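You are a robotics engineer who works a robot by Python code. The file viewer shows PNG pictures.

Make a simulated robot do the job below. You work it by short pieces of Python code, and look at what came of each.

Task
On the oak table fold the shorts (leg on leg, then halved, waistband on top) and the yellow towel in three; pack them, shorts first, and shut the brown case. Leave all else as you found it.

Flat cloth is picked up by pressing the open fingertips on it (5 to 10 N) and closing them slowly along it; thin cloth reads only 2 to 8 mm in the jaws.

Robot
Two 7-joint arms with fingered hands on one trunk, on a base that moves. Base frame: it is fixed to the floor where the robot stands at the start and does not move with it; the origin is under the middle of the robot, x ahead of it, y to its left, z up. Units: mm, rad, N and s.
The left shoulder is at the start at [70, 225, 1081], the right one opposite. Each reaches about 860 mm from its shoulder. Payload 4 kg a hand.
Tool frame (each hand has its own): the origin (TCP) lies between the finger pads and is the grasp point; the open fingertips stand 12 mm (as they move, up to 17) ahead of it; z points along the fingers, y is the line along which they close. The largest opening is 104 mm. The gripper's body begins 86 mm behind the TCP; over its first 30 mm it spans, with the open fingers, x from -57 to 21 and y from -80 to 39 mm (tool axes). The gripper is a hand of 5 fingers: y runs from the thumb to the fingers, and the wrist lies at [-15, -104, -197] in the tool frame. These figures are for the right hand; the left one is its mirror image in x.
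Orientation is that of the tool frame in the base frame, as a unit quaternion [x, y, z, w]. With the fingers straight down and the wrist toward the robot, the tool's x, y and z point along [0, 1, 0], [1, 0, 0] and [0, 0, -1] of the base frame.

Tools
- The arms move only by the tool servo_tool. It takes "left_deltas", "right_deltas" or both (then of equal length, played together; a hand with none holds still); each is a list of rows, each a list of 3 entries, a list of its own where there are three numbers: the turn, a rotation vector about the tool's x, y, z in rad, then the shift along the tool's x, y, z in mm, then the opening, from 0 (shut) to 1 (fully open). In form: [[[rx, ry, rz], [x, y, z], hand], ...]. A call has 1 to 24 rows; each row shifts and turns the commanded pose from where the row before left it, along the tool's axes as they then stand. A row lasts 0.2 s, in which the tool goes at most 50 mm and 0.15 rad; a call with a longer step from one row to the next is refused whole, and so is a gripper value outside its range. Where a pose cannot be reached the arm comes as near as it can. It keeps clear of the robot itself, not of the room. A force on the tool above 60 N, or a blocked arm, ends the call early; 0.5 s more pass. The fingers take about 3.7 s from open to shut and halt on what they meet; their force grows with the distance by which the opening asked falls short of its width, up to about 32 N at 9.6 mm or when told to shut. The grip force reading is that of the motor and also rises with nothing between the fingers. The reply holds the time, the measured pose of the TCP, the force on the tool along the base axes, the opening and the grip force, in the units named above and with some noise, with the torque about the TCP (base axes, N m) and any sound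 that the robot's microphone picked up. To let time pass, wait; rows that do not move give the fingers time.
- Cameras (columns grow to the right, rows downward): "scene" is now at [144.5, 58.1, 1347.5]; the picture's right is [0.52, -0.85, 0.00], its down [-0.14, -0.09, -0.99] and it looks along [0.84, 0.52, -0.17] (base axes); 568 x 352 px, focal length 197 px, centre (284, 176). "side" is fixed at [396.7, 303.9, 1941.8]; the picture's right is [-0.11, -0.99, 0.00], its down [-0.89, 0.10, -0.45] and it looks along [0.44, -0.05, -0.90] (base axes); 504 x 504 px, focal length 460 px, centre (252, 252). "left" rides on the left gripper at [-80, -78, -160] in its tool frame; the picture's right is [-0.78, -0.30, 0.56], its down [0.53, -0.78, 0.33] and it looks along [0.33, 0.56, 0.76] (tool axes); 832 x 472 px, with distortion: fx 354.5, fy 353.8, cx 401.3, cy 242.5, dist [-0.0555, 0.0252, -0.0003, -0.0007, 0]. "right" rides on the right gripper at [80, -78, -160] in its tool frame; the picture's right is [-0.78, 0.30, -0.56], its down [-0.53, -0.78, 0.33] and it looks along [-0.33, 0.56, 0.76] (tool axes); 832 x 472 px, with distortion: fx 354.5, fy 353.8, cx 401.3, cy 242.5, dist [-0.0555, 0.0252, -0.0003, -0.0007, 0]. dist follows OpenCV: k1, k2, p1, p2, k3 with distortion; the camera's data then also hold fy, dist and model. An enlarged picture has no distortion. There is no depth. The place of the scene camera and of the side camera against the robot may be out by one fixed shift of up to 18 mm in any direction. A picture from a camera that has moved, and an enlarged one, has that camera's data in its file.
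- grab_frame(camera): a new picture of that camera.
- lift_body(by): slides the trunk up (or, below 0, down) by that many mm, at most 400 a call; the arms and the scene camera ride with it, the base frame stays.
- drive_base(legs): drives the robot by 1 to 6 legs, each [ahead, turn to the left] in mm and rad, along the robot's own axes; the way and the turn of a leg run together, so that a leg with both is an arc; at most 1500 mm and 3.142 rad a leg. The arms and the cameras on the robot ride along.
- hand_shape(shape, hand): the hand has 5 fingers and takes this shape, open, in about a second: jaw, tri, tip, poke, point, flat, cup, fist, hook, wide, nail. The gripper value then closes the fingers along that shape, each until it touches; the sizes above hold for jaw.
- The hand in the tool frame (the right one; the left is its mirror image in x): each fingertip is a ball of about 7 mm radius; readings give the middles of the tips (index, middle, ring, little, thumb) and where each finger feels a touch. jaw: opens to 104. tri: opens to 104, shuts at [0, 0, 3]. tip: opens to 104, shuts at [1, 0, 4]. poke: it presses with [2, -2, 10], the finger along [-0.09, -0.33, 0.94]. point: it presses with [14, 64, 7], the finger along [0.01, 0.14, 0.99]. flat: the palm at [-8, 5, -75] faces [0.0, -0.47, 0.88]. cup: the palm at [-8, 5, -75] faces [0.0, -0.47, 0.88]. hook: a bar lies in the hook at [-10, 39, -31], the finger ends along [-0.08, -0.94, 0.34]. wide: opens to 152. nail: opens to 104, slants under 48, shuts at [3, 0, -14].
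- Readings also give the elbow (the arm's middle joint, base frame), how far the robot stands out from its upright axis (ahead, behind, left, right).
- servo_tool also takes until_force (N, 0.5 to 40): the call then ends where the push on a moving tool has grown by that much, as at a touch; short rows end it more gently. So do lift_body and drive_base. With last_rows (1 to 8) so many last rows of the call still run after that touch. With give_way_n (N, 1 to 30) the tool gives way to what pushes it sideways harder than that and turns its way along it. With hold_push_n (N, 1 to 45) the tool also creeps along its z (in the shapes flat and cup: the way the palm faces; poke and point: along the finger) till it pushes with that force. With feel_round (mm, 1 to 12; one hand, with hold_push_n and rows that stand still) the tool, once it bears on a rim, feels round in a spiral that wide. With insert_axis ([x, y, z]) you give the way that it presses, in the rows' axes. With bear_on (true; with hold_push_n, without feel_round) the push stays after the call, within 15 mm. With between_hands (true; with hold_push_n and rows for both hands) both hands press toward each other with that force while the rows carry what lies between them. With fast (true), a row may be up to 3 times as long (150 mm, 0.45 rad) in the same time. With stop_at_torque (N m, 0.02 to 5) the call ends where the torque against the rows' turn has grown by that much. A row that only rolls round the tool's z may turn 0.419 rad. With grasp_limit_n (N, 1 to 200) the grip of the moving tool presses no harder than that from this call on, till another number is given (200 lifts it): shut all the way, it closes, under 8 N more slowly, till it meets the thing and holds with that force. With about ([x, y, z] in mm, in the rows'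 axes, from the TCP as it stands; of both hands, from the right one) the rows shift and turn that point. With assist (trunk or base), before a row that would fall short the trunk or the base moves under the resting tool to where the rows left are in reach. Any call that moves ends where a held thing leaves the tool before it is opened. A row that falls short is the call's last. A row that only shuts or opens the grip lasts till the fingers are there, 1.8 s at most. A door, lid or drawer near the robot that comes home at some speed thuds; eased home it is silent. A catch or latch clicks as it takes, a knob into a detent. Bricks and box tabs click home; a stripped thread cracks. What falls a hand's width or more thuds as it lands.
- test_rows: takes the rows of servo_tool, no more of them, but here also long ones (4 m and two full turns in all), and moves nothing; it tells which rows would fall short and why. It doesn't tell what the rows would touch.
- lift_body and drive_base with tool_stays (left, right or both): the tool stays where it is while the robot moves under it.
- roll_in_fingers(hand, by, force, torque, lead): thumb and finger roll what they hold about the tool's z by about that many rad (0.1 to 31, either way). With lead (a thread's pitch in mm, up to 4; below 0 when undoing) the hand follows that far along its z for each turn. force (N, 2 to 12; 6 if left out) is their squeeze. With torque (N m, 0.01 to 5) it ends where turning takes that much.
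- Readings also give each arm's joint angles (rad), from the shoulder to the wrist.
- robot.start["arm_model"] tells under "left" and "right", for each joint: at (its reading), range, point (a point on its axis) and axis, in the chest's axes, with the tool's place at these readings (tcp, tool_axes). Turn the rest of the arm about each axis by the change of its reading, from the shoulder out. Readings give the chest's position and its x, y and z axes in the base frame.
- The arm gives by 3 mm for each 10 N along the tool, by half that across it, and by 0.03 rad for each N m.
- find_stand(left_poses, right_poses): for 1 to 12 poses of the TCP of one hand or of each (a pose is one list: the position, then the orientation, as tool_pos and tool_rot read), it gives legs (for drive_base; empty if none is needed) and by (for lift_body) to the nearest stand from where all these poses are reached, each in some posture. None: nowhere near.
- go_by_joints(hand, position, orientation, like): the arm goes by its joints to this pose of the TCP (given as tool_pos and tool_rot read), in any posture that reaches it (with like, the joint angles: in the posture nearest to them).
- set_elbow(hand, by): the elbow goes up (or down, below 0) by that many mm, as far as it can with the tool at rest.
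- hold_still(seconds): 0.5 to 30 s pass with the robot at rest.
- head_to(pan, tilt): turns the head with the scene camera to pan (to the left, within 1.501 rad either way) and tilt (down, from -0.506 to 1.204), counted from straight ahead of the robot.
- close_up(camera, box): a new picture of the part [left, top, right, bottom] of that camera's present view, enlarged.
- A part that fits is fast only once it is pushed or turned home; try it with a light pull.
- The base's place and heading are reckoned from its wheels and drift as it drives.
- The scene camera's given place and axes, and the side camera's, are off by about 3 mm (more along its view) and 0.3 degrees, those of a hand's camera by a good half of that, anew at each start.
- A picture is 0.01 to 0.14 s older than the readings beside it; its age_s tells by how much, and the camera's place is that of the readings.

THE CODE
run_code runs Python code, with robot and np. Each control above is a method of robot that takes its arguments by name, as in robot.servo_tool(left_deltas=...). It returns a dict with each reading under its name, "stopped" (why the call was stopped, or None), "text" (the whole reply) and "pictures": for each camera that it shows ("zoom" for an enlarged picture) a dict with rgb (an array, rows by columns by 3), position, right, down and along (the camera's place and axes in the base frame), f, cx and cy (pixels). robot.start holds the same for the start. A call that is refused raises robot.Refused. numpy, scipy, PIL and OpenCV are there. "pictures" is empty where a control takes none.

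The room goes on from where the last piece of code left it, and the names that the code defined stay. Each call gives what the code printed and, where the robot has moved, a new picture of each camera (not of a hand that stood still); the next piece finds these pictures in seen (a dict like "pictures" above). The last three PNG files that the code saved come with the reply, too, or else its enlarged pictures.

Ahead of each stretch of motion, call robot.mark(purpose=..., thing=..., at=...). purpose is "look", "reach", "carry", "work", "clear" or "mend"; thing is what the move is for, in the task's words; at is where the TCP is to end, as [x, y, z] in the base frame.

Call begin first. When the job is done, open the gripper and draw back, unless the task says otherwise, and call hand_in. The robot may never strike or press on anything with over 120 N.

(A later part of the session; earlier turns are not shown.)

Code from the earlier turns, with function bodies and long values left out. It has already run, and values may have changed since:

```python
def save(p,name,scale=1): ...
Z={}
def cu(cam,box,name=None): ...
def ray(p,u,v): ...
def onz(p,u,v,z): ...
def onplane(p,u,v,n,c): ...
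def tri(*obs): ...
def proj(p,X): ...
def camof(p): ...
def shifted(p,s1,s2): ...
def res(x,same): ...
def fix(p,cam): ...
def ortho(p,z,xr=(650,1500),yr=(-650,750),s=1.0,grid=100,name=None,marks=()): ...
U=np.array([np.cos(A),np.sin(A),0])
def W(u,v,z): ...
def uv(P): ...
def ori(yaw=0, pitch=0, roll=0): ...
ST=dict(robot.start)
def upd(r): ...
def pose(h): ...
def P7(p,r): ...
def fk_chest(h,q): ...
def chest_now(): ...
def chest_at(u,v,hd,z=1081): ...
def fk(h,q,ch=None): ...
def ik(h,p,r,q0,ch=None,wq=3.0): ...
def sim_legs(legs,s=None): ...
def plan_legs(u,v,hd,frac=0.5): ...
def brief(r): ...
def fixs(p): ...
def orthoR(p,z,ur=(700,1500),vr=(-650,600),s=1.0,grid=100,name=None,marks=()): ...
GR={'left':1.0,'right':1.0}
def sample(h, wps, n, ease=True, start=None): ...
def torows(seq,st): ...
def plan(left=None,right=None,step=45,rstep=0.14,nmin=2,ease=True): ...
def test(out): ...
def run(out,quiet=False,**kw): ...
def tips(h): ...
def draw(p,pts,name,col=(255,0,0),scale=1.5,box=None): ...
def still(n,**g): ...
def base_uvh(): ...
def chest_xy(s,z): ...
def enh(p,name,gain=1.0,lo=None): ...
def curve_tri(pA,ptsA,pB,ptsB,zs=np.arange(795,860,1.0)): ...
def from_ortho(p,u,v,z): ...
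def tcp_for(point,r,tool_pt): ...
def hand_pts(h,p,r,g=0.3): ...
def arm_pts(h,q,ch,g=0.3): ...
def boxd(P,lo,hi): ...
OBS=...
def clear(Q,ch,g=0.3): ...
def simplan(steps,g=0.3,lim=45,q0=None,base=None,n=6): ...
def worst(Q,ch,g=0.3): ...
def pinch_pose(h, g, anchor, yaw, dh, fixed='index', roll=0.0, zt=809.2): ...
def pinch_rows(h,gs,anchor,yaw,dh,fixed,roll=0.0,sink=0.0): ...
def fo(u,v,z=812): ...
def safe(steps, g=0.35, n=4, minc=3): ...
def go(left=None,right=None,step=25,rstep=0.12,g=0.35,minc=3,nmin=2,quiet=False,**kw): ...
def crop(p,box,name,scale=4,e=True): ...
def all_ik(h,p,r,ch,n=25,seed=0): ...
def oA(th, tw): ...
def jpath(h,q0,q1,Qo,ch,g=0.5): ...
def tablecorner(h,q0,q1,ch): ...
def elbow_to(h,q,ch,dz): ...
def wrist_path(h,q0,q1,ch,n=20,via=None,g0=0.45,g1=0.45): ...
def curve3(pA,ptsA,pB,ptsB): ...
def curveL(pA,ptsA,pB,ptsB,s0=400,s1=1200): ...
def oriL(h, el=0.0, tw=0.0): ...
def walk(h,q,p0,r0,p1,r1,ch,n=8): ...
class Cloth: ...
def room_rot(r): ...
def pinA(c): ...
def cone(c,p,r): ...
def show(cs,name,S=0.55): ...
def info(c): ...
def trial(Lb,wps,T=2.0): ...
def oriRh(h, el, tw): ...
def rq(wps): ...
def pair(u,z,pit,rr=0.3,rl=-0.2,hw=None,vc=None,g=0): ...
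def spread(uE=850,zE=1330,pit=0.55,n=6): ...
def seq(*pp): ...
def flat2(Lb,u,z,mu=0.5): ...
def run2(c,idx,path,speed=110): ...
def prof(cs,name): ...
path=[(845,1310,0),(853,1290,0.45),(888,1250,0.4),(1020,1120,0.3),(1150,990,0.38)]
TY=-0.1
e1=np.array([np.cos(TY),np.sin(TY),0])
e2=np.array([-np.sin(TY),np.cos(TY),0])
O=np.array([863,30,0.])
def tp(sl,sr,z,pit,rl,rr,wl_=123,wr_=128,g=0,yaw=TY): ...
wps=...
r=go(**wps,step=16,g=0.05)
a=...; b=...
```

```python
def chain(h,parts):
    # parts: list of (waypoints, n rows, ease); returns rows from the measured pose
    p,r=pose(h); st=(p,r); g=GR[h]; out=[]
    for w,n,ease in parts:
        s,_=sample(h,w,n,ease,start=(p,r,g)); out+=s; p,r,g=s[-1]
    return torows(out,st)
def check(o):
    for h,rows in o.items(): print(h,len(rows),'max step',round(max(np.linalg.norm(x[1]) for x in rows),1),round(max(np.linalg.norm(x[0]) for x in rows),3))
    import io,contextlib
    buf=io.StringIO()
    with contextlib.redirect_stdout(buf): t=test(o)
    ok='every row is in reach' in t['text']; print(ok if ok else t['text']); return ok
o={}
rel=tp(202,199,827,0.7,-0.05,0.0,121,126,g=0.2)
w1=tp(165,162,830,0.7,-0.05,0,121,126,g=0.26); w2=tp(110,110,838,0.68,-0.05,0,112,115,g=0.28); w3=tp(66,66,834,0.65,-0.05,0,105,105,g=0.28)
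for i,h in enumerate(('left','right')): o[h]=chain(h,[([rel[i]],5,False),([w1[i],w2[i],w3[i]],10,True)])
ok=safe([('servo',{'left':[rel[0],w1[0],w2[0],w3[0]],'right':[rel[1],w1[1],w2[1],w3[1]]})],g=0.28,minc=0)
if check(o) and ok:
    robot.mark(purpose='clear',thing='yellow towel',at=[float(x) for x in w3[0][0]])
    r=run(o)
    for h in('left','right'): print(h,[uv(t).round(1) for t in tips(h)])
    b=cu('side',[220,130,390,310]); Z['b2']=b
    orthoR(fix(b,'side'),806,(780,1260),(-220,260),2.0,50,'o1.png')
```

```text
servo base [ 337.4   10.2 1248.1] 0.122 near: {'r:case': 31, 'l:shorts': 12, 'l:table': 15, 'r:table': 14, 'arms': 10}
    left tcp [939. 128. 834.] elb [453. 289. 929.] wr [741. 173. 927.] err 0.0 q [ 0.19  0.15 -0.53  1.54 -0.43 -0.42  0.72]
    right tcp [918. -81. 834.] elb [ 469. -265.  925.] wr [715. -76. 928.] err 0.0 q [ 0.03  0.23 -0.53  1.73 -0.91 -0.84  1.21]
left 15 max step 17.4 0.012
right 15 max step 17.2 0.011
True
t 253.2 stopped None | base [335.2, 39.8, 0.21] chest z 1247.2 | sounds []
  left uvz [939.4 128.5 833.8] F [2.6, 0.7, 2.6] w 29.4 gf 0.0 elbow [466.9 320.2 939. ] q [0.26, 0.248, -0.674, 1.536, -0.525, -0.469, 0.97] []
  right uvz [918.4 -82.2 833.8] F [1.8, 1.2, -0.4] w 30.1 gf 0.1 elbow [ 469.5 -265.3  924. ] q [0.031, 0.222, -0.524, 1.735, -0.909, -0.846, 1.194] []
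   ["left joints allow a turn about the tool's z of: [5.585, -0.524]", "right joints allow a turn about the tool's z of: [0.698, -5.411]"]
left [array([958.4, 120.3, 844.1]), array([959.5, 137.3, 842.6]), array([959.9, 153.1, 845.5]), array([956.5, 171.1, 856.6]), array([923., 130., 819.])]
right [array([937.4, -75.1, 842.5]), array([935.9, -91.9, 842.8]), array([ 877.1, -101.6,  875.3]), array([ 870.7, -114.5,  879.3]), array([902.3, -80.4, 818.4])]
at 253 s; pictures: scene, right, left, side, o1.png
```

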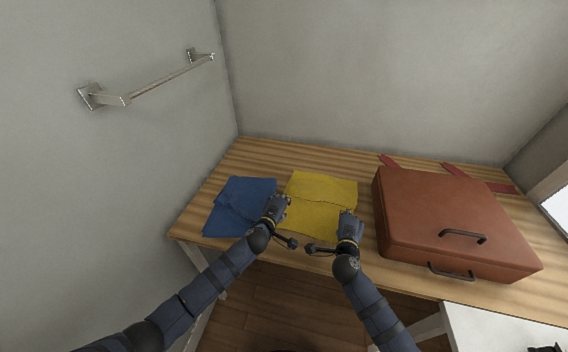

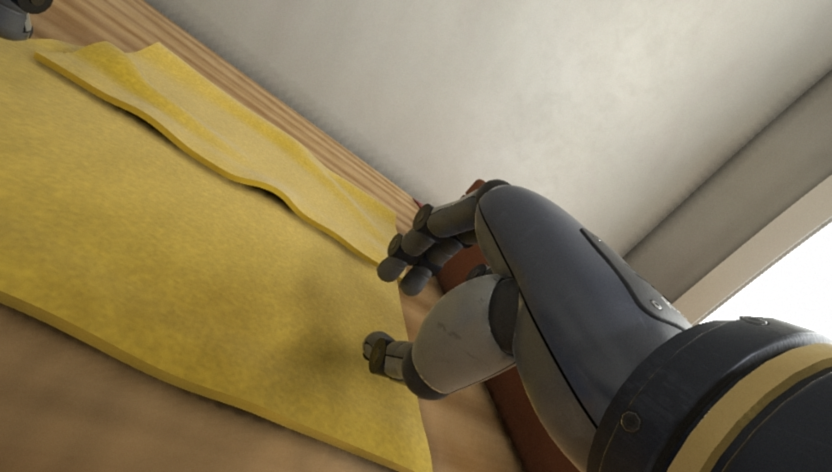

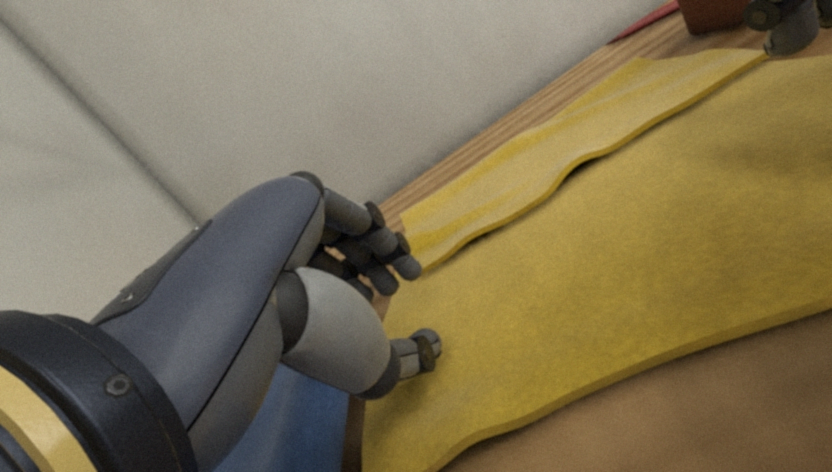

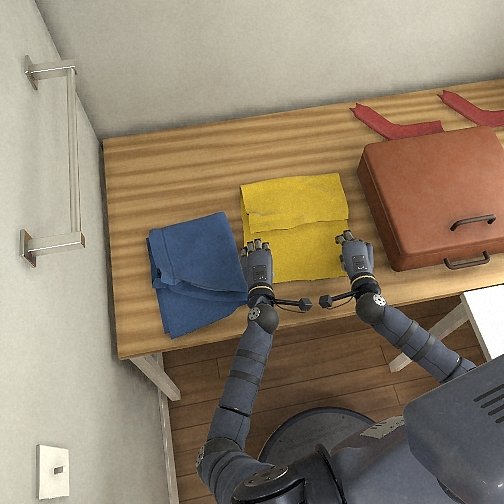

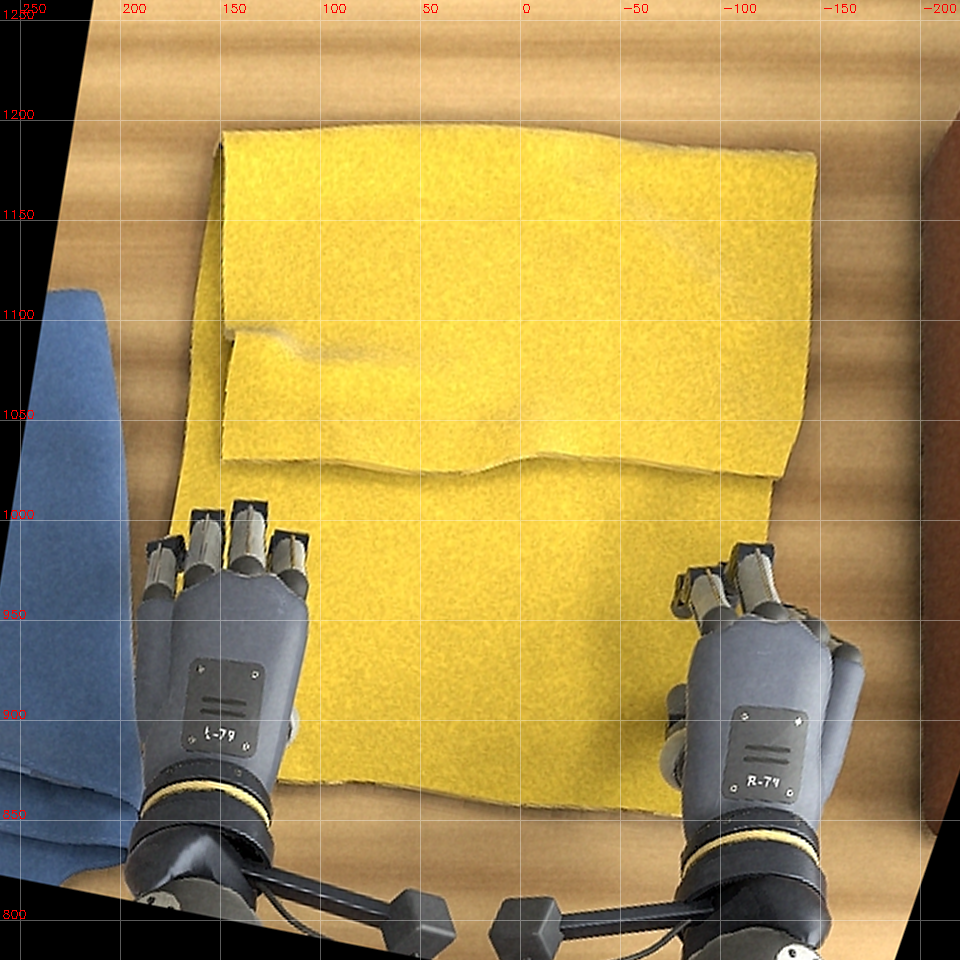

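```python
F0={h:np.array(ST[h+'_contact_force']) for h in('left','right')}
o={}
for h,dz in(('left',-9.8),('right',-9.2)):
    p,r=pose(h); o[h]=chain(h,[([(p+[0,0,dz],r,0.28)],5,False)])
robot.mark(purpose='reach',thing='yellow towel',at=[float(x) for x in pose('left')[0]+[0,0,-9]])
r=run(o,until_force=7)
for h in('left','right'): print(h,uv(tips(h)[4]).round(1),np.array(ST[h+'_contact_force'])-F0[h],ST.get(h+'_touch'))
```

```text
t 254.7 stopped None | base [335.1, 39.8, 0.21] chest z 1247.3 | sounds []
  left uvz [938.9 128.1 826.2] F [1.7, -0.5, 5.7] w 27.0 gf 0.1 elbow [465.5 315.3 937. ] q [0.251, 0.232, -0.66, 1.508, -0.55, -0.442, 0.981] []
  right uvz [917.7 -82.5 825.2] F [1.2, 0.3, 4.2] w 29.1 gf 0.0 elbow [ 468.7 -263.2  923. ] q [0.028, 0.215, -0.522, 1.707, -0.935, -0.827, 1.223] []
   ["left joints allow a turn about the tool's z of: [5.585, -0.524]", "right joints allow a turn about the tool's z of: [0.698, -2.094]"]
left [925.  129.8 811.3] [-0.9 -1.2  3.1] [[-9.9, 12.2, 12.0], None, None, None, None]
right [902.3 -81.8 810.2] [-0.6 -0.9  4.6] None
at 255 s; pictures: scene, right, left, side
```

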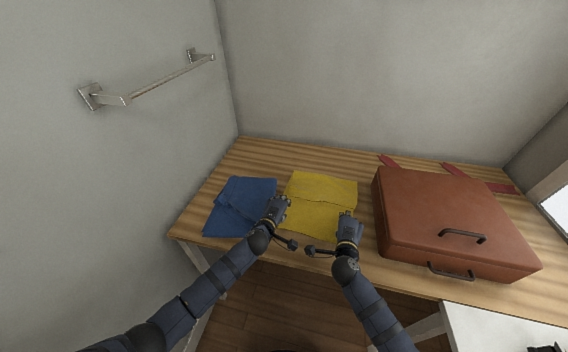

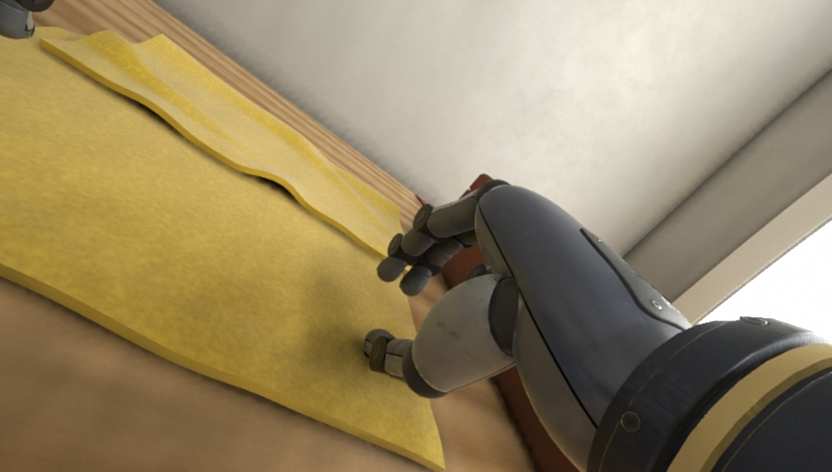

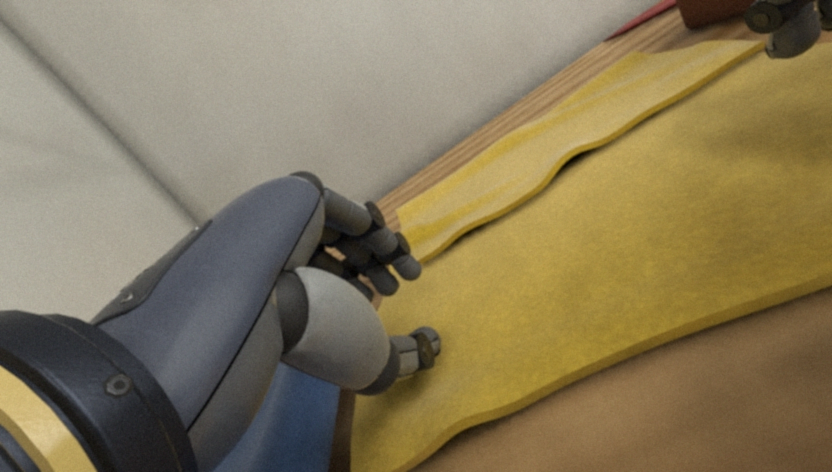

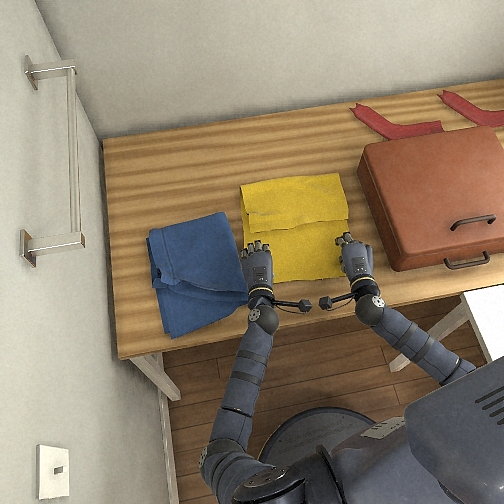

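```python
def thumb_to(h,u,v,dz,r):
    t=np.array(ST[h+'_fingertips'][4],float); z=tips(h)[4][2]
    return W(u,v,z+dz)-r.apply(t)
rl=ori(-0.02,0.65,-0.05); rr=ori(-0.02,0.65,0)
dL=(thumb_to('left',767,110.5,-1,rl),rl,0.28); dR=(thumb_to('right',761,-102.5,-1,rr),rr,0.28)
for pit in(1.0,1.25):
    L=[dL,(W(705,125,835),ori(0,0.85,0),0.4),(W(690,130,795),ori(0,pit,0),0.4),(W(737,130,797),ori(0,pit,0),0.4)]
    Rr=[dR,(W(705,-115,835),ori(0,0.85,0),0.4),(W(690,-120,795),ori(0,pit,0),0.4),(W(737,-120,797),ori(0,pit,0),0.4)]
    o={'left':torows(L,pose('left')),'right':torows(Rr,pose('right'))}
    print(pit, robot.test_rows(left_deltas=o['left'],right_deltas=o['right'])['text'][:900])
    _=simplan([('servo',{'left':L,'right':Rr})],g=0.4)
```

```text
1.0 every row is in reach
left fingertips at the last pose, as now bent (base frame): [[739.0, 189.0, 812.0], [737.0, 206.0, 811.0], [733.0, 222.0, 814.0], [722.0, 237.0, 822.0], [714.0, 193.0, 776.0]]
right fingertips at the last pose, as now bent (base frame): [[760.0, -44.0, 812.0], [761.0, -61.0, 812.0], [697.0, -84.0, 820.0], [693.0, -96.0, 823.0], [737.0, -55.0, 777.0]]
servo base [ 337.3   10.2 1247.3] 0.122 near: {'l:shorts': 20, 'l:table': 11, 'r:table': 10, 'arms': 3}
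    left tcp [737. 130. 797.] elb [296. 328. 939.] wr [515. 145. 816.] err 0.1 q [-0.27  0.34 -0.78  1.65 -2.   -0.81  2.14]
    right tcp [ 737. -120.  797.] elb [ 348. -351.  964.] wr [ 515. -135.  816.] err 0.0 q [-0.4   0.46 -0.71  1.73 -1.89 -1.03  2.14]
1.25 every row is in reach
left fingertips at the last pose, as now bent (base frame): [[735.0, 189.0, 815.0], [733.0, 206.0, 814.0], [728.0, 221.0, 816.0], [716.0, 236.0, 822.0], [719.0, 193.0, 775.0]]
right fingertips at the last pose, as now bent (base frame): [[755.0, -45.0, 815.0], [757.0, -62.0, 815.0], [693.0, -84.0, 807.0], [688.0, -97.0, 808.0], [742.0, -55.0, 775.0]]
servo base [ 337.3   10.2 1247.3] 0.122 near: {'l:shorts': 21, 'l:table': 11, 'r:table': 10, 'arms': 3}
    left tcp [737. 130. 797.] elb [330. 325. 931.] wr [517. 145. 760.] err 0.1 q [-0.16  0.32 -0.9   1.4  -2.24 -1.13  2.4 ]
    right tcp [ 737. -120.  797.] elb [ 372. -334.  950.] wr [ 517. -135.  760.] err 0.0 q [-0.3   0.42 -0.79  1.48 -2.13 -1.29  2.36]
at 255 s; pictures: scene, side
```

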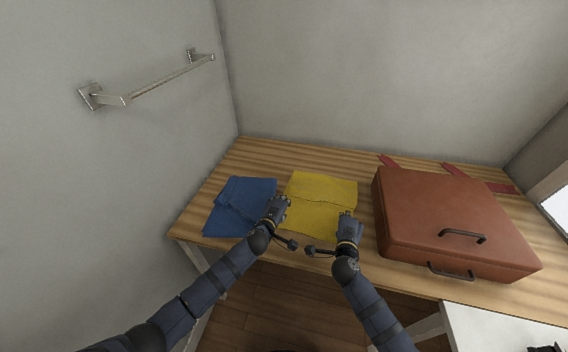

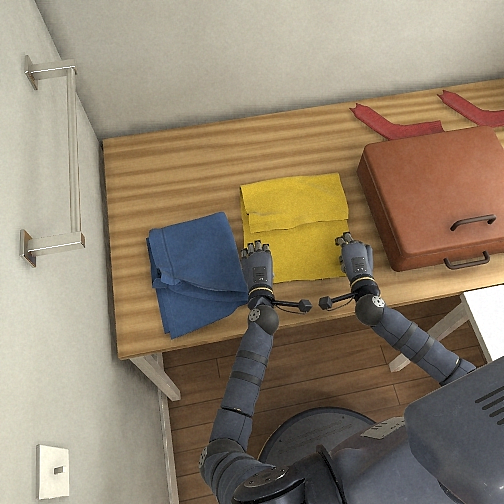

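```python
rl1=ori(-0.05,0.65,-0.05); rr1=ori(-0.05,0.65,0)
mL=(thumb_to('left',865,115,-1,rl1),rl1,0.28); mR=(thumb_to('right',853,-98,-1,rr1),rr1,0.28)
o={'left':chain('left',[([mL,dL],14,True)]),'right':chain('right',[([mR,dR],14,True)])}
if check(o):
    robot.mark(purpose='work',thing='yellow towel',at=[float(x) for x in dL[0]])
    r=run(o)
    for h in('left','right'): print(h,uv(tips(h)[4]).round(1))
    b=cu('side',[220,170,400,350]); Z['b2']=b
    orthoR(fix(b,'side'),806,(660,1140),(-220,260),2.0,50,'o1.png')
```

```text
left 14 max step 13.4 0.012
right 14 max step 12.2 0.013
True
t 258.0 stopped None | base [335.2, 39.8, 0.21] chest z 1247.0 | sounds []
  left uvz [782.1 109.1 826.5] F [3.4, 0.3, 7.6] w 31.4 gf 0.1 elbow [311.9 292.7 928. ] q [-0.234, 0.222, -0.62, 1.923, -0.937, -0.552, 1.073] []
  right uvz [ 778.3 -102.4  826.3] F [2.5, 2.0, 5.7] w 31.0 gf 0.1 elbow [ 349.8 -325.   950. ] q [-0.377, 0.36, -0.543, 2.042, -1.136, -0.801, 1.358] []
   ["left joints allow a turn about the tool's z of: [2.269, -0.524]", "right joints allow a turn about the tool's z of: [0.873, -5.411]"]
left [764.5 109.3 811.5]
right [ 762.  -101.9  809.5]
at 258 s; pictures: scene, right, left, side, o1.png
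```

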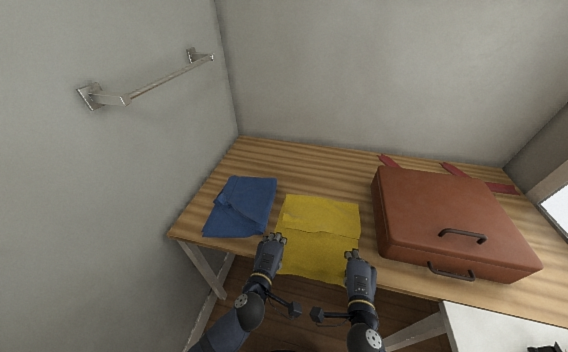

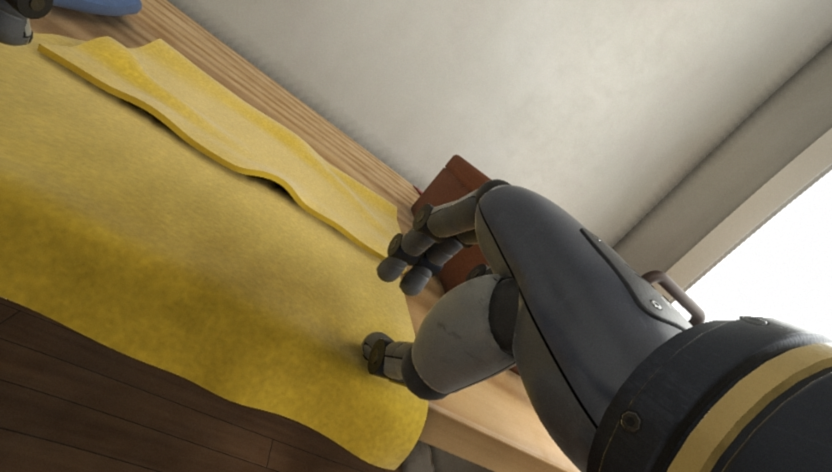

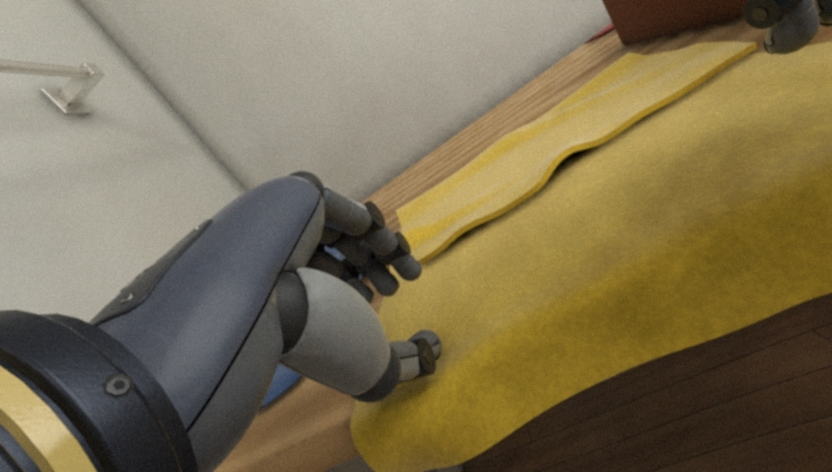

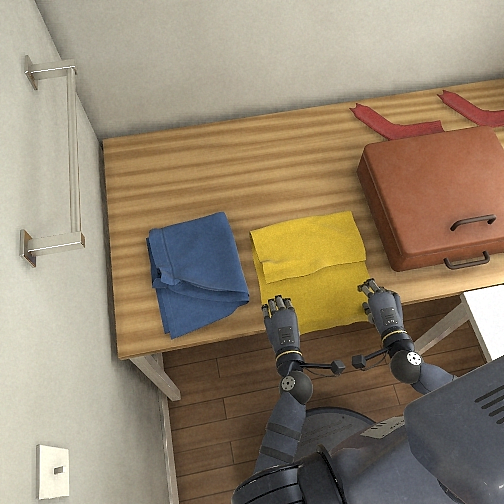

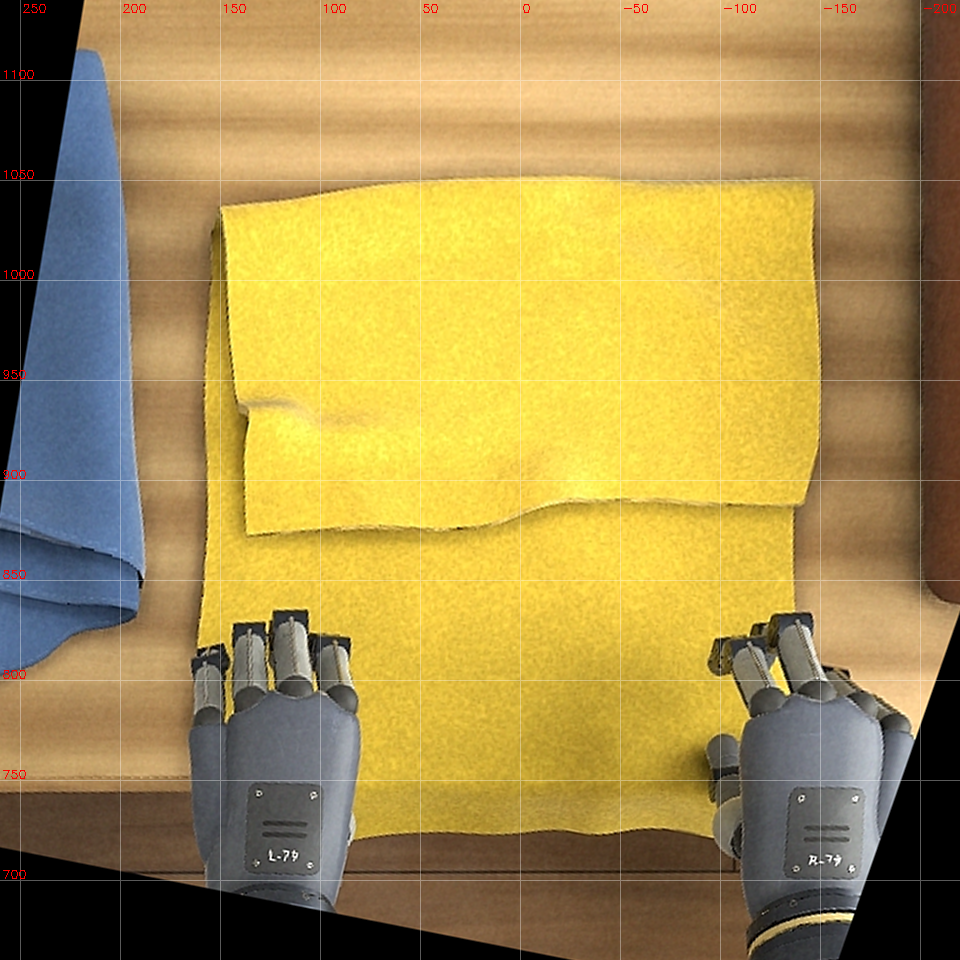

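```python
pr=seen['right']; pl=seen['left']; pb=fix(Z['b2'],'side')
# side-view edge from the ortho picture (z=806)
edge=[proj(pb,W(u,v,806))[0] for u,v in[(719,130),(721,82),(724,50),(725,10),(724,-30),(725,-65),(722,-95),(720,-135)]]
print(curveL(pr,[(10,302),(100,341),(200,385),(280,417),(340,447),(385,468)],pb,edge,80,300))
print(curveL(pl,[(820,299),(740,328),(660,358),(580,390),(520,432),(470,461)],pb,edge,80,300))
# side edges where they cross the table edge
print('right edge',[uv(onz(pr,*px,804)).round(0) for px in[(428,402),(415,345),(402,300)]])
print('left edge',[uv(onz(pl,*px,804)).round(0) for px in[(355,402),(382,305)]])
print('table edge',[uv(onz(pl,*px,800)).round(0) for px in[(340,398),(230,445)]],[uv(onz(pr,*px,800)).round(0) for px in[(432,405),(540,462)]])
cu('right',[250,330,560,472],'b1'); cu('left',[220,330,560,472],'b3')
```

```text
[([730.7, 30.2, 781.4], 0.2), ([732.5, 2.4, 777.8], 0.1), ([732.0, -36.3, 776.5], 0.1), ([733.1, -73.1, 775.1], 0.2), ([730.3, -105.5, 774.2], 0.2), ([729.6, -133.6, 772.2], 0.0)]
[([732.7, -34.0, 773.1], 0.2), ([733.1, -8.9, 774.5], 0.2), ([732.0, 20.4, 778.0], 0.1), ([729.4, 52.7, 782.8], 0.2), ([729.2, 84.1, 774.8], 0.2), ([729.0, 112.2, 770.3], 0.0)]
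right edge [array([ 749., -140.,  804.]), array([ 794., -140.,  804.]), array([ 842., -137.,  804.])]
left edge [array([761., 161., 804.]), array([855., 156., 804.])]
table edge [array([777., 180., 800.]), array([788., 291., 800.])] [array([ 753., -147.,  800.]), array([ 747., -238.,  800.])]
at 258 s; pictures: b1.png, b3.png
```

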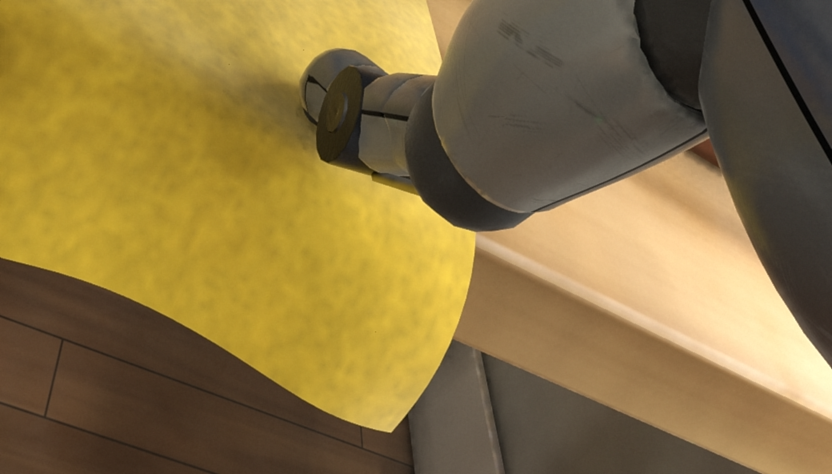

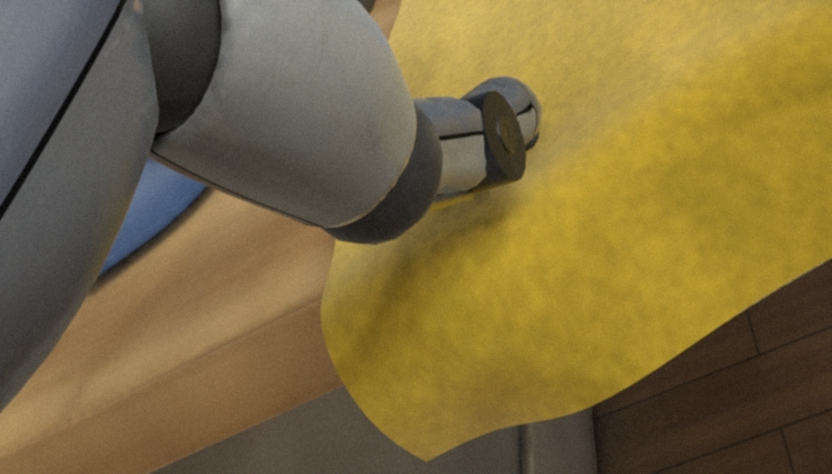

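```python
print('edge top',[uv(onz(Z['b1'],*px,799)).round(0) for px in[(490,250),(650,330),(820,418)]],'bottom',[uv(onplane(Z['b1'],*px,W(750,0,0),U)).round(0) for px in[(470,345),(740,462)]] if False else '')
for h in('left','right'): print(ST[h+'_fingertips'],ST[h+'_grip_width'])
def TH(h,u,v,z,pit,g,yaw=0,roll=0):
    r=ori(yaw,pit,roll); t=np.array([0,-(8+52*g),3.]); return (W(u,v,z)-r.apply(t),r,g)
ap={}
for h,v0,v in(('left',109,137),('right',-102,-117)):
    ap[h]=[TH(h,755,v0+(v-v0)*0.1,821,0.7,0.31),TH(h,720,v0+(v-v0)*0.5,812,0.9,0.4),TH(h,702,v,780,1.1,0.5),TH(h,712,v,757,1.2,0.56),TH(h,740,v,755,1.2,0.56)]
print(safe([('servo',ap)],g=0.56))
o=plan(**ap,step=13,rstep=0.06); check(o)
s=sample('left',ap['left'],len(o['left']))[0]
for p,r,g in s: print(uv(p+r.apply([0,-(8+52*g),3])).round(0),uv(p+r.apply([0,7+52*g,4])).round(0))
```

```text
edge top [array([ 753., -149.,  799.]), array([ 752., -197.,  799.]), array([ 750., -258.,  799.])] bottom 
[[-6.1, 21.9, 4.1], [10.9, 20.5, 4.0], [26.5, 21.4, 0.1], [43.4, 24.0, -12.8], [-0.1, -23.1, 1.1]] 31.4
[[9.1, 19.7, 3.9], [-7.8, 20.1, 3.9], [-24.0, -6.3, -56.5], [-37.5, -7.9, -62.6], [0.1, -23.2, 3.4]] 31.0
servo base [ 337.4   10.2 1247. ] 0.122 near: {'l:shorts': 37, 'l:table': 23, 'r:table': 27, 'arms': 9}
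    left tcp [751. 137. 791.] elb [337. 330. 931.] wr [529. 152. 765.] err 0.0 q [-0.14  0.33 -0.89  1.41 -2.18 -1.07  2.38]
    right tcp [ 751. -117.  791.] elb [ 375. -331.  947.] wr [ 529. -132.  765.] err 0.0 q [-0.29  0.41 -0.77  1.49 -2.1  -1.21  2.34]
True
left 18 max step 12.4 0.041
right 18 max step 12.0 0.04
True
[765. 110. 812.] [800. 109. 839.]
[760. 110. 818.] [797. 110. 846.]
[754. 112. 821.] [791. 112. 851.]
[747. 114. 819.] [784. 114. 852.]
[739. 116. 818.] [776. 116. 853.]
[731. 119. 816.] [768. 119. 854.]
[724. 121. 814.] [760. 121. 855.]
[718. 124. 811.] [754. 124. 856.]
[713. 127. 807.] [748. 127. 854.]
[708. 131. 800.] [742. 131. 851.]
[704. 134. 792.] [737. 134. 847.]
[702. 136. 784.] [734. 136. 842.]
[703. 137. 776.] [733. 137. 836.]
[707. 137. 764.] [736. 137. 829.]
[712. 137. 757.] [740. 137. 825.]
[723. 137. 756.] [750. 137. 823.]
[736. 137. 755.] [763. 137. 823.]
[740. 137. 755.] [768. 137. 823.]
at 258 s; pictures: scene, side
```

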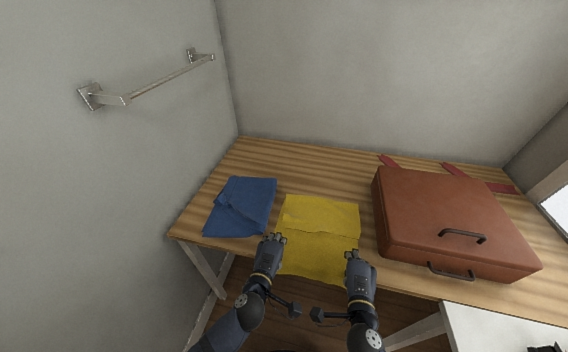

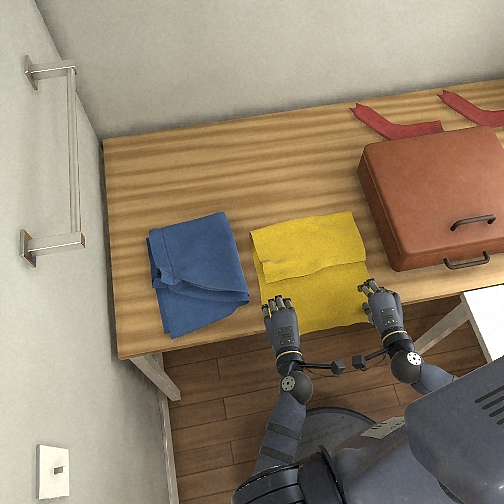

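```python
o={}
for h in ap:
    p,r=pose(h); o[h]=chain(h,[([(p+[0,0,7],r,0.29)],1,False),(ap[h],16,True)])
if check(o):
    robot.mark(purpose='reach',thing='near end of the yellow towel',at=[float(x) for x in ap['left'][-1][0]])
    r=run(o)
    for h in('left','right'): print(h,[uv(t).round(0) for t in tips(h)])
    cu('right',[280,180,600,440],'b1'); cu('left',[260,180,580,440],'b3')
```

```text
left 17 max step 13.8 0.047
right 17 max step 13.4 0.045
True
t 262.2 stopped None | base [335.1, 39.8, 0.21] chest z 1247.3 | sounds []
  left uvz [750.  137.3 788. ] F [0.8, 0.8, 2.2] w 56.8 gf 0.1 elbow [334.  326.9 932. ] q [-0.145, 0.328, -0.878, 1.412, -2.182, -1.052, 2.386] []
  right uvz [ 749.8 -117.2  787.9] F [0.4, 2.0, 2.0] w 57.0 gf 0.1 elbow [ 372.5 -329.   947. ] q [-0.297, 0.394, -0.75, 1.484, -2.115, -1.206, 2.351] []
   ["left joints allow a turn about the tool's z of: [2.269, -1.571]", "right joints allow a turn about the tool's z of: [1.396, -2.443]"]
left [array([766., 132., 821.]), array([767., 148., 820.]), array([764., 165., 821.]), array([753., 180., 828.]), array([739., 139., 753.])]
right [array([ 766., -108.,  820.]), array([ 767., -125.,  820.]), array([ 695., -141.,  803.]), array([ 689., -155.,  804.]), array([ 740., -117.,  752.])]
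at 262 s; pictures: scene, right, left, side, b1.png, b3.png
```

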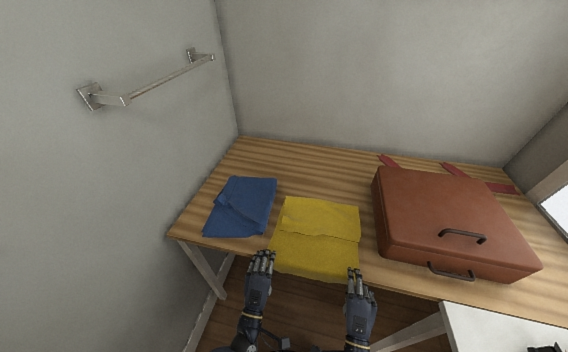

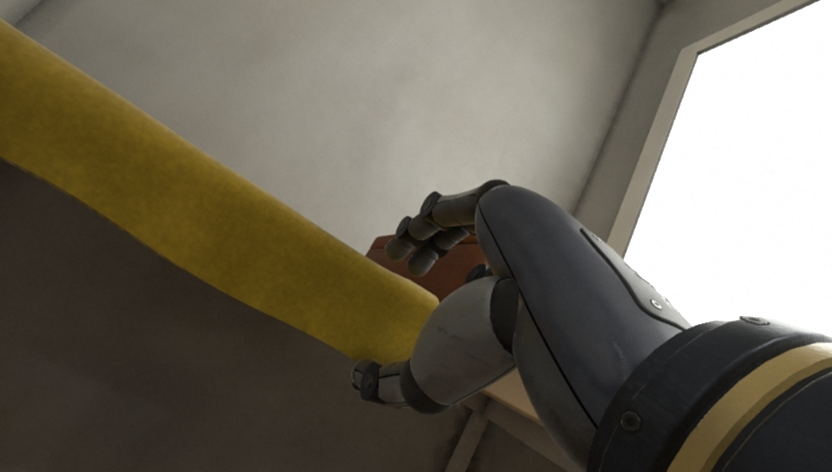

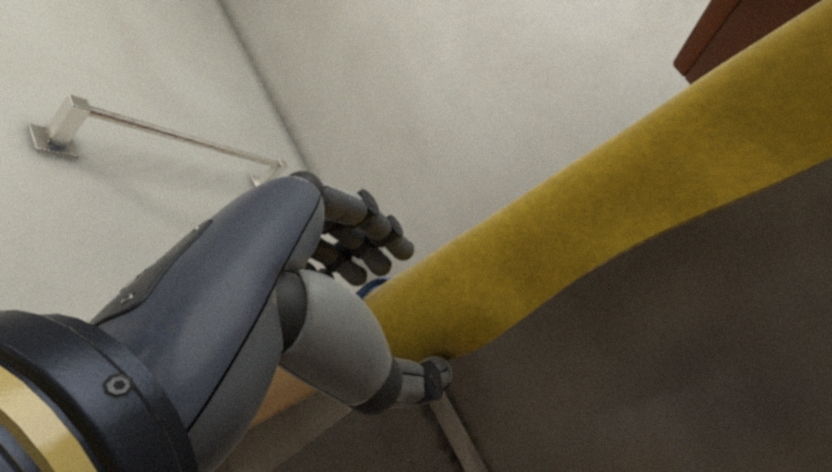

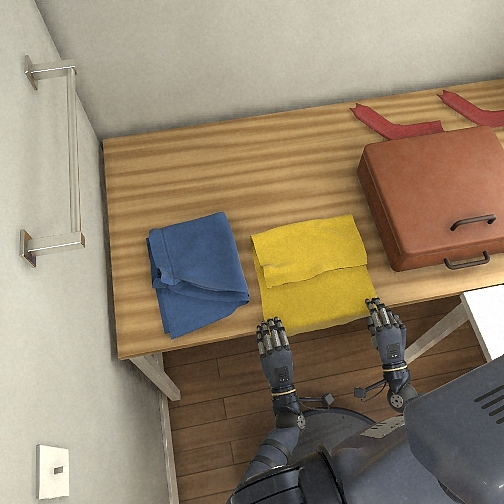

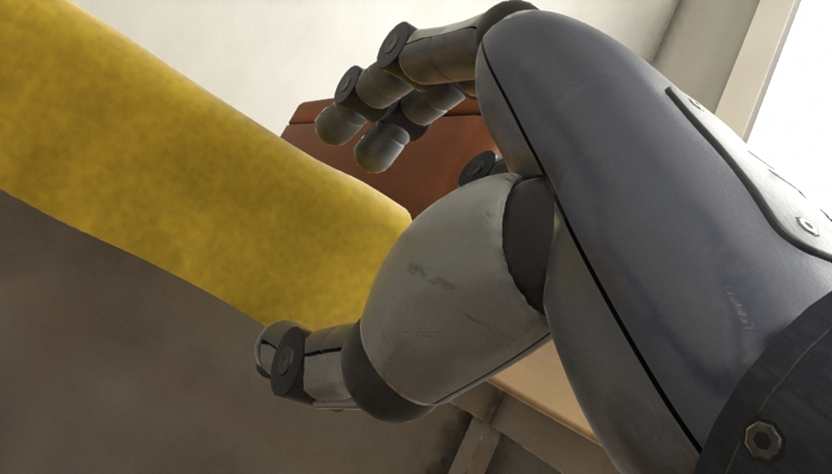

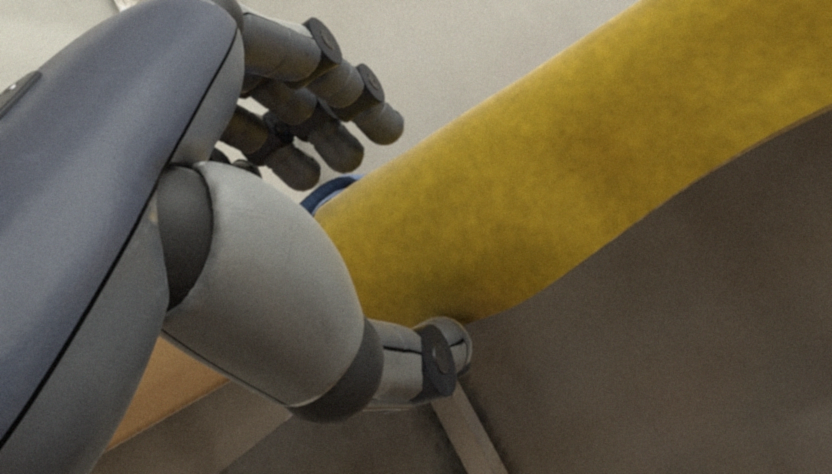

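```python
pr=seen['right']; pl=seen['left']
a=cu('scene',[250,235,385,310],'b2'); pa=fixs(a)
b=cu('side',[240,200,400,360]); Z['b4']=b
orthoR(fix(b,'side'),806,(660,1100),(-200,240),2.0,50,'o1.png')
print(uv(pr['position']),uv(pl['position']))
```

```text
[572.2 -38.1 774.2] [572.8  56.5 775.4]
at 262 s; pictures: b2.png, o1.png
```

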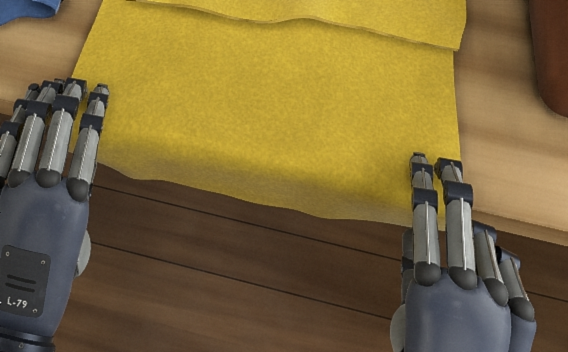

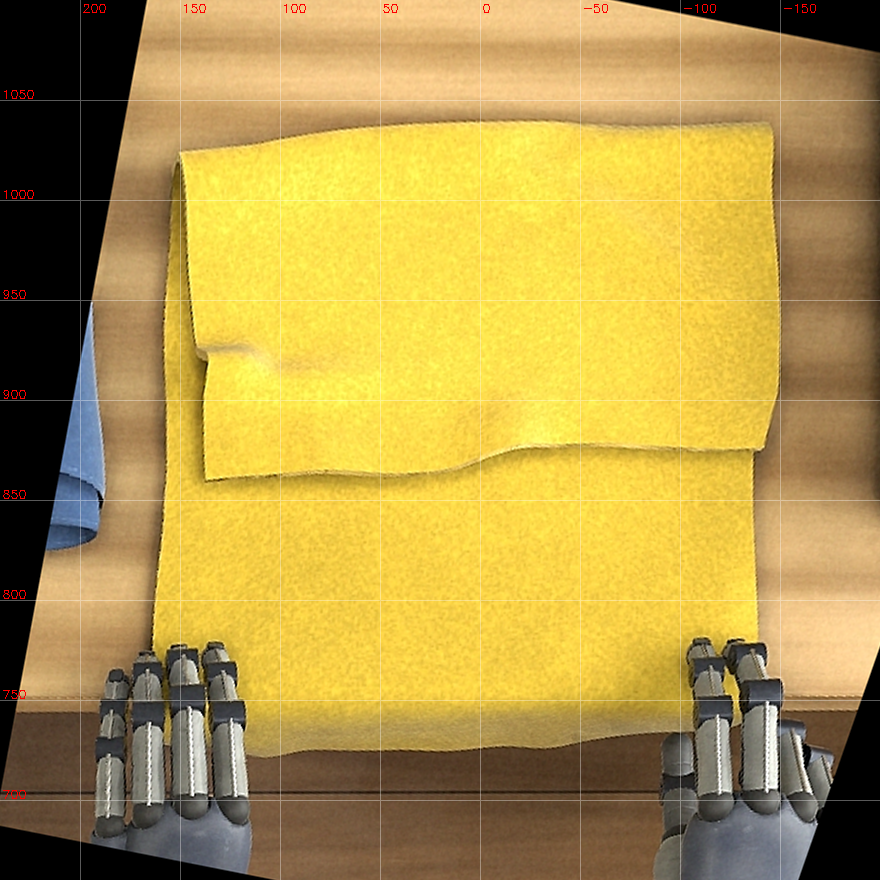

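```python
def onu(p,px,u):
    o,d=ray(p,*px); return uv(o+d*(u-o@U)/(d@U)).round(1)
for u in(736,746):
    print(u,'R',[onu(pr,px,u).tolist() for px in[(50,183),(150,245),(250,305),(310,335),(355,360)]])
    print(u,'L',[onu(pl,px,u).tolist() for px in[(800,170),(680,222),(570,280),(500,337),(455,358)]])
pb=fix(Z['b4'],'side')
edge=[proj(pb,W(u,v,806))[0] for u,v in[(724,118),(722,108),(725,85),(725,30),(726,0),(726,-30),(731,-65),(733,-92)]]
print(curveL(pr,[(50,183),(150,245),(250,305),(310,335)],pb,edge,120,300))
print(curveL(pl,[(800,170),(680,222),(570,280),(500,337)],pb,edge,120,300))
```

```text
736 R [[736.0, 30.5, 761.3], [736.0, -7.3, 758.8], [736.0, -51.8, 756.7], [736.0, -81.3, 757.3], [736.0, -106.6, 756.7]]
736 L [[736.0, -22.7, 757.7], [736.0, 14.7, 761.3], [736.0, 59.9, 762.1], [736.0, 98.5, 754.9], [736.0, 122.6, 755.8]]
746 R [[746.0, 34.7, 760.5], [746.0, -5.4, 757.9], [746.0, -52.7, 755.6], [746.0, -84.0, 756.3], [746.0, -110.8, 755.7]]
746 L [[746.0, -27.6, 756.6], [746.0, 12.1, 760.4], [746.0, 60.1, 761.3], [746.0, 101.1, 753.6], [746.0, 126.6, 754.6]]
[([736.8, 30.8, 761.3], 0.2), ([738.5, -6.8, 758.6], 0.2), ([740.6, -52.2, 756.2], 0.2), ([745.4, -83.8, 756.4], 0.5)]
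[([739.3, -24.3, 757.4], 0.2), ([736.9, 14.4, 761.2], 0.4), ([737.2, 59.9, 762.0], 0.4), ([736.2, 98.6, 754.8], 0.3)]
at 262 s; pictures: none, as the robot has not moved
```

```python
o={}
for h,v in(('left',137),('right',-117)):
    # offset between my thumb model and the reading
    t0=TH(h,0,0,0,1.2,0.56); p,r=pose(h); off=(p+r.apply([0,-(8+52*0.56),3]))-tips(h)[4]; print(h,off.round(1))
    def T_(u,z,g): 
        a=TH(h,u,v,z,1.2,g); return (a[0]+[off[0],0,off[2]],a[1],g)
    o[h]=chain(h,[([T_(737,741,0.68)],3,False),([T_(748,741,0.7)],2,False),([T_(748,749,0.66),T_(742,759,0.6),T_(732,771,0.5),T_(724,783,0.42),T_(722,791,0.35)],8,False)])
if check(o):
    robot.mark(purpose='reach',thing='near end of the yellow towel',at=[float(x) for x in TH('left',722,137,791,1.2,0.35)[0]])
    r=run(o,until_force=8)
    for h in('left','right'): print(h,[uv(t).round(0) for t in tips(h)])
    cu('right',[280,180,600,440],'b1'); cu('left',[260,180,580,440],'b3'); cu('scene',[250,235,385,310],'b2')
```

```text
left [-0.  -1.6 -0.2]
right [-0.7 -0.7  0.7]
left 13 max step 6.3 0.004
right 13 max step 6.3 0.002
True
t 265.6 stopped None | base [335.1, 39.8, 0.21] chest z 1247.3 | sounds []
  left uvz [727.9 137.6 815.7] F [3.6, -1.4, 0.4] w 37.0 gf 0.0 elbow [309.  339.2 940. ] q [-0.223, 0.375, -0.86, 1.557, -2.189, -1.033, 2.33] []
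  right uvz [ 727.3 -117.2  816.9] F [1.6, 0.9, 2.9] w 34.6 gf 0.1 elbow [ 348.3 -341.9  958. ] q [-0.387, 0.422, -0.731, 1.635, -2.115, -1.19, 2.272] []
   ["left joints allow a turn about the tool's z of: [2.269, -1.745]", "right joints allow a turn about the tool's z of: [1.571, -2.443]"]
left [array([740., 132., 838.]), array([741., 149., 838.]), array([736., 166., 839.]), array([727., 180., 846.]), array([721., 137., 792.])]
right [array([ 738., -109.,  837.]), array([ 739., -126.,  837.]), array([ 672., -141.,  832.]), array([ 666., -153.,  833.]), array([ 722., -116.,  799.])]
at 266 s; pictures: scene, right, left, side, b1.png, b3.png, b2.png
```

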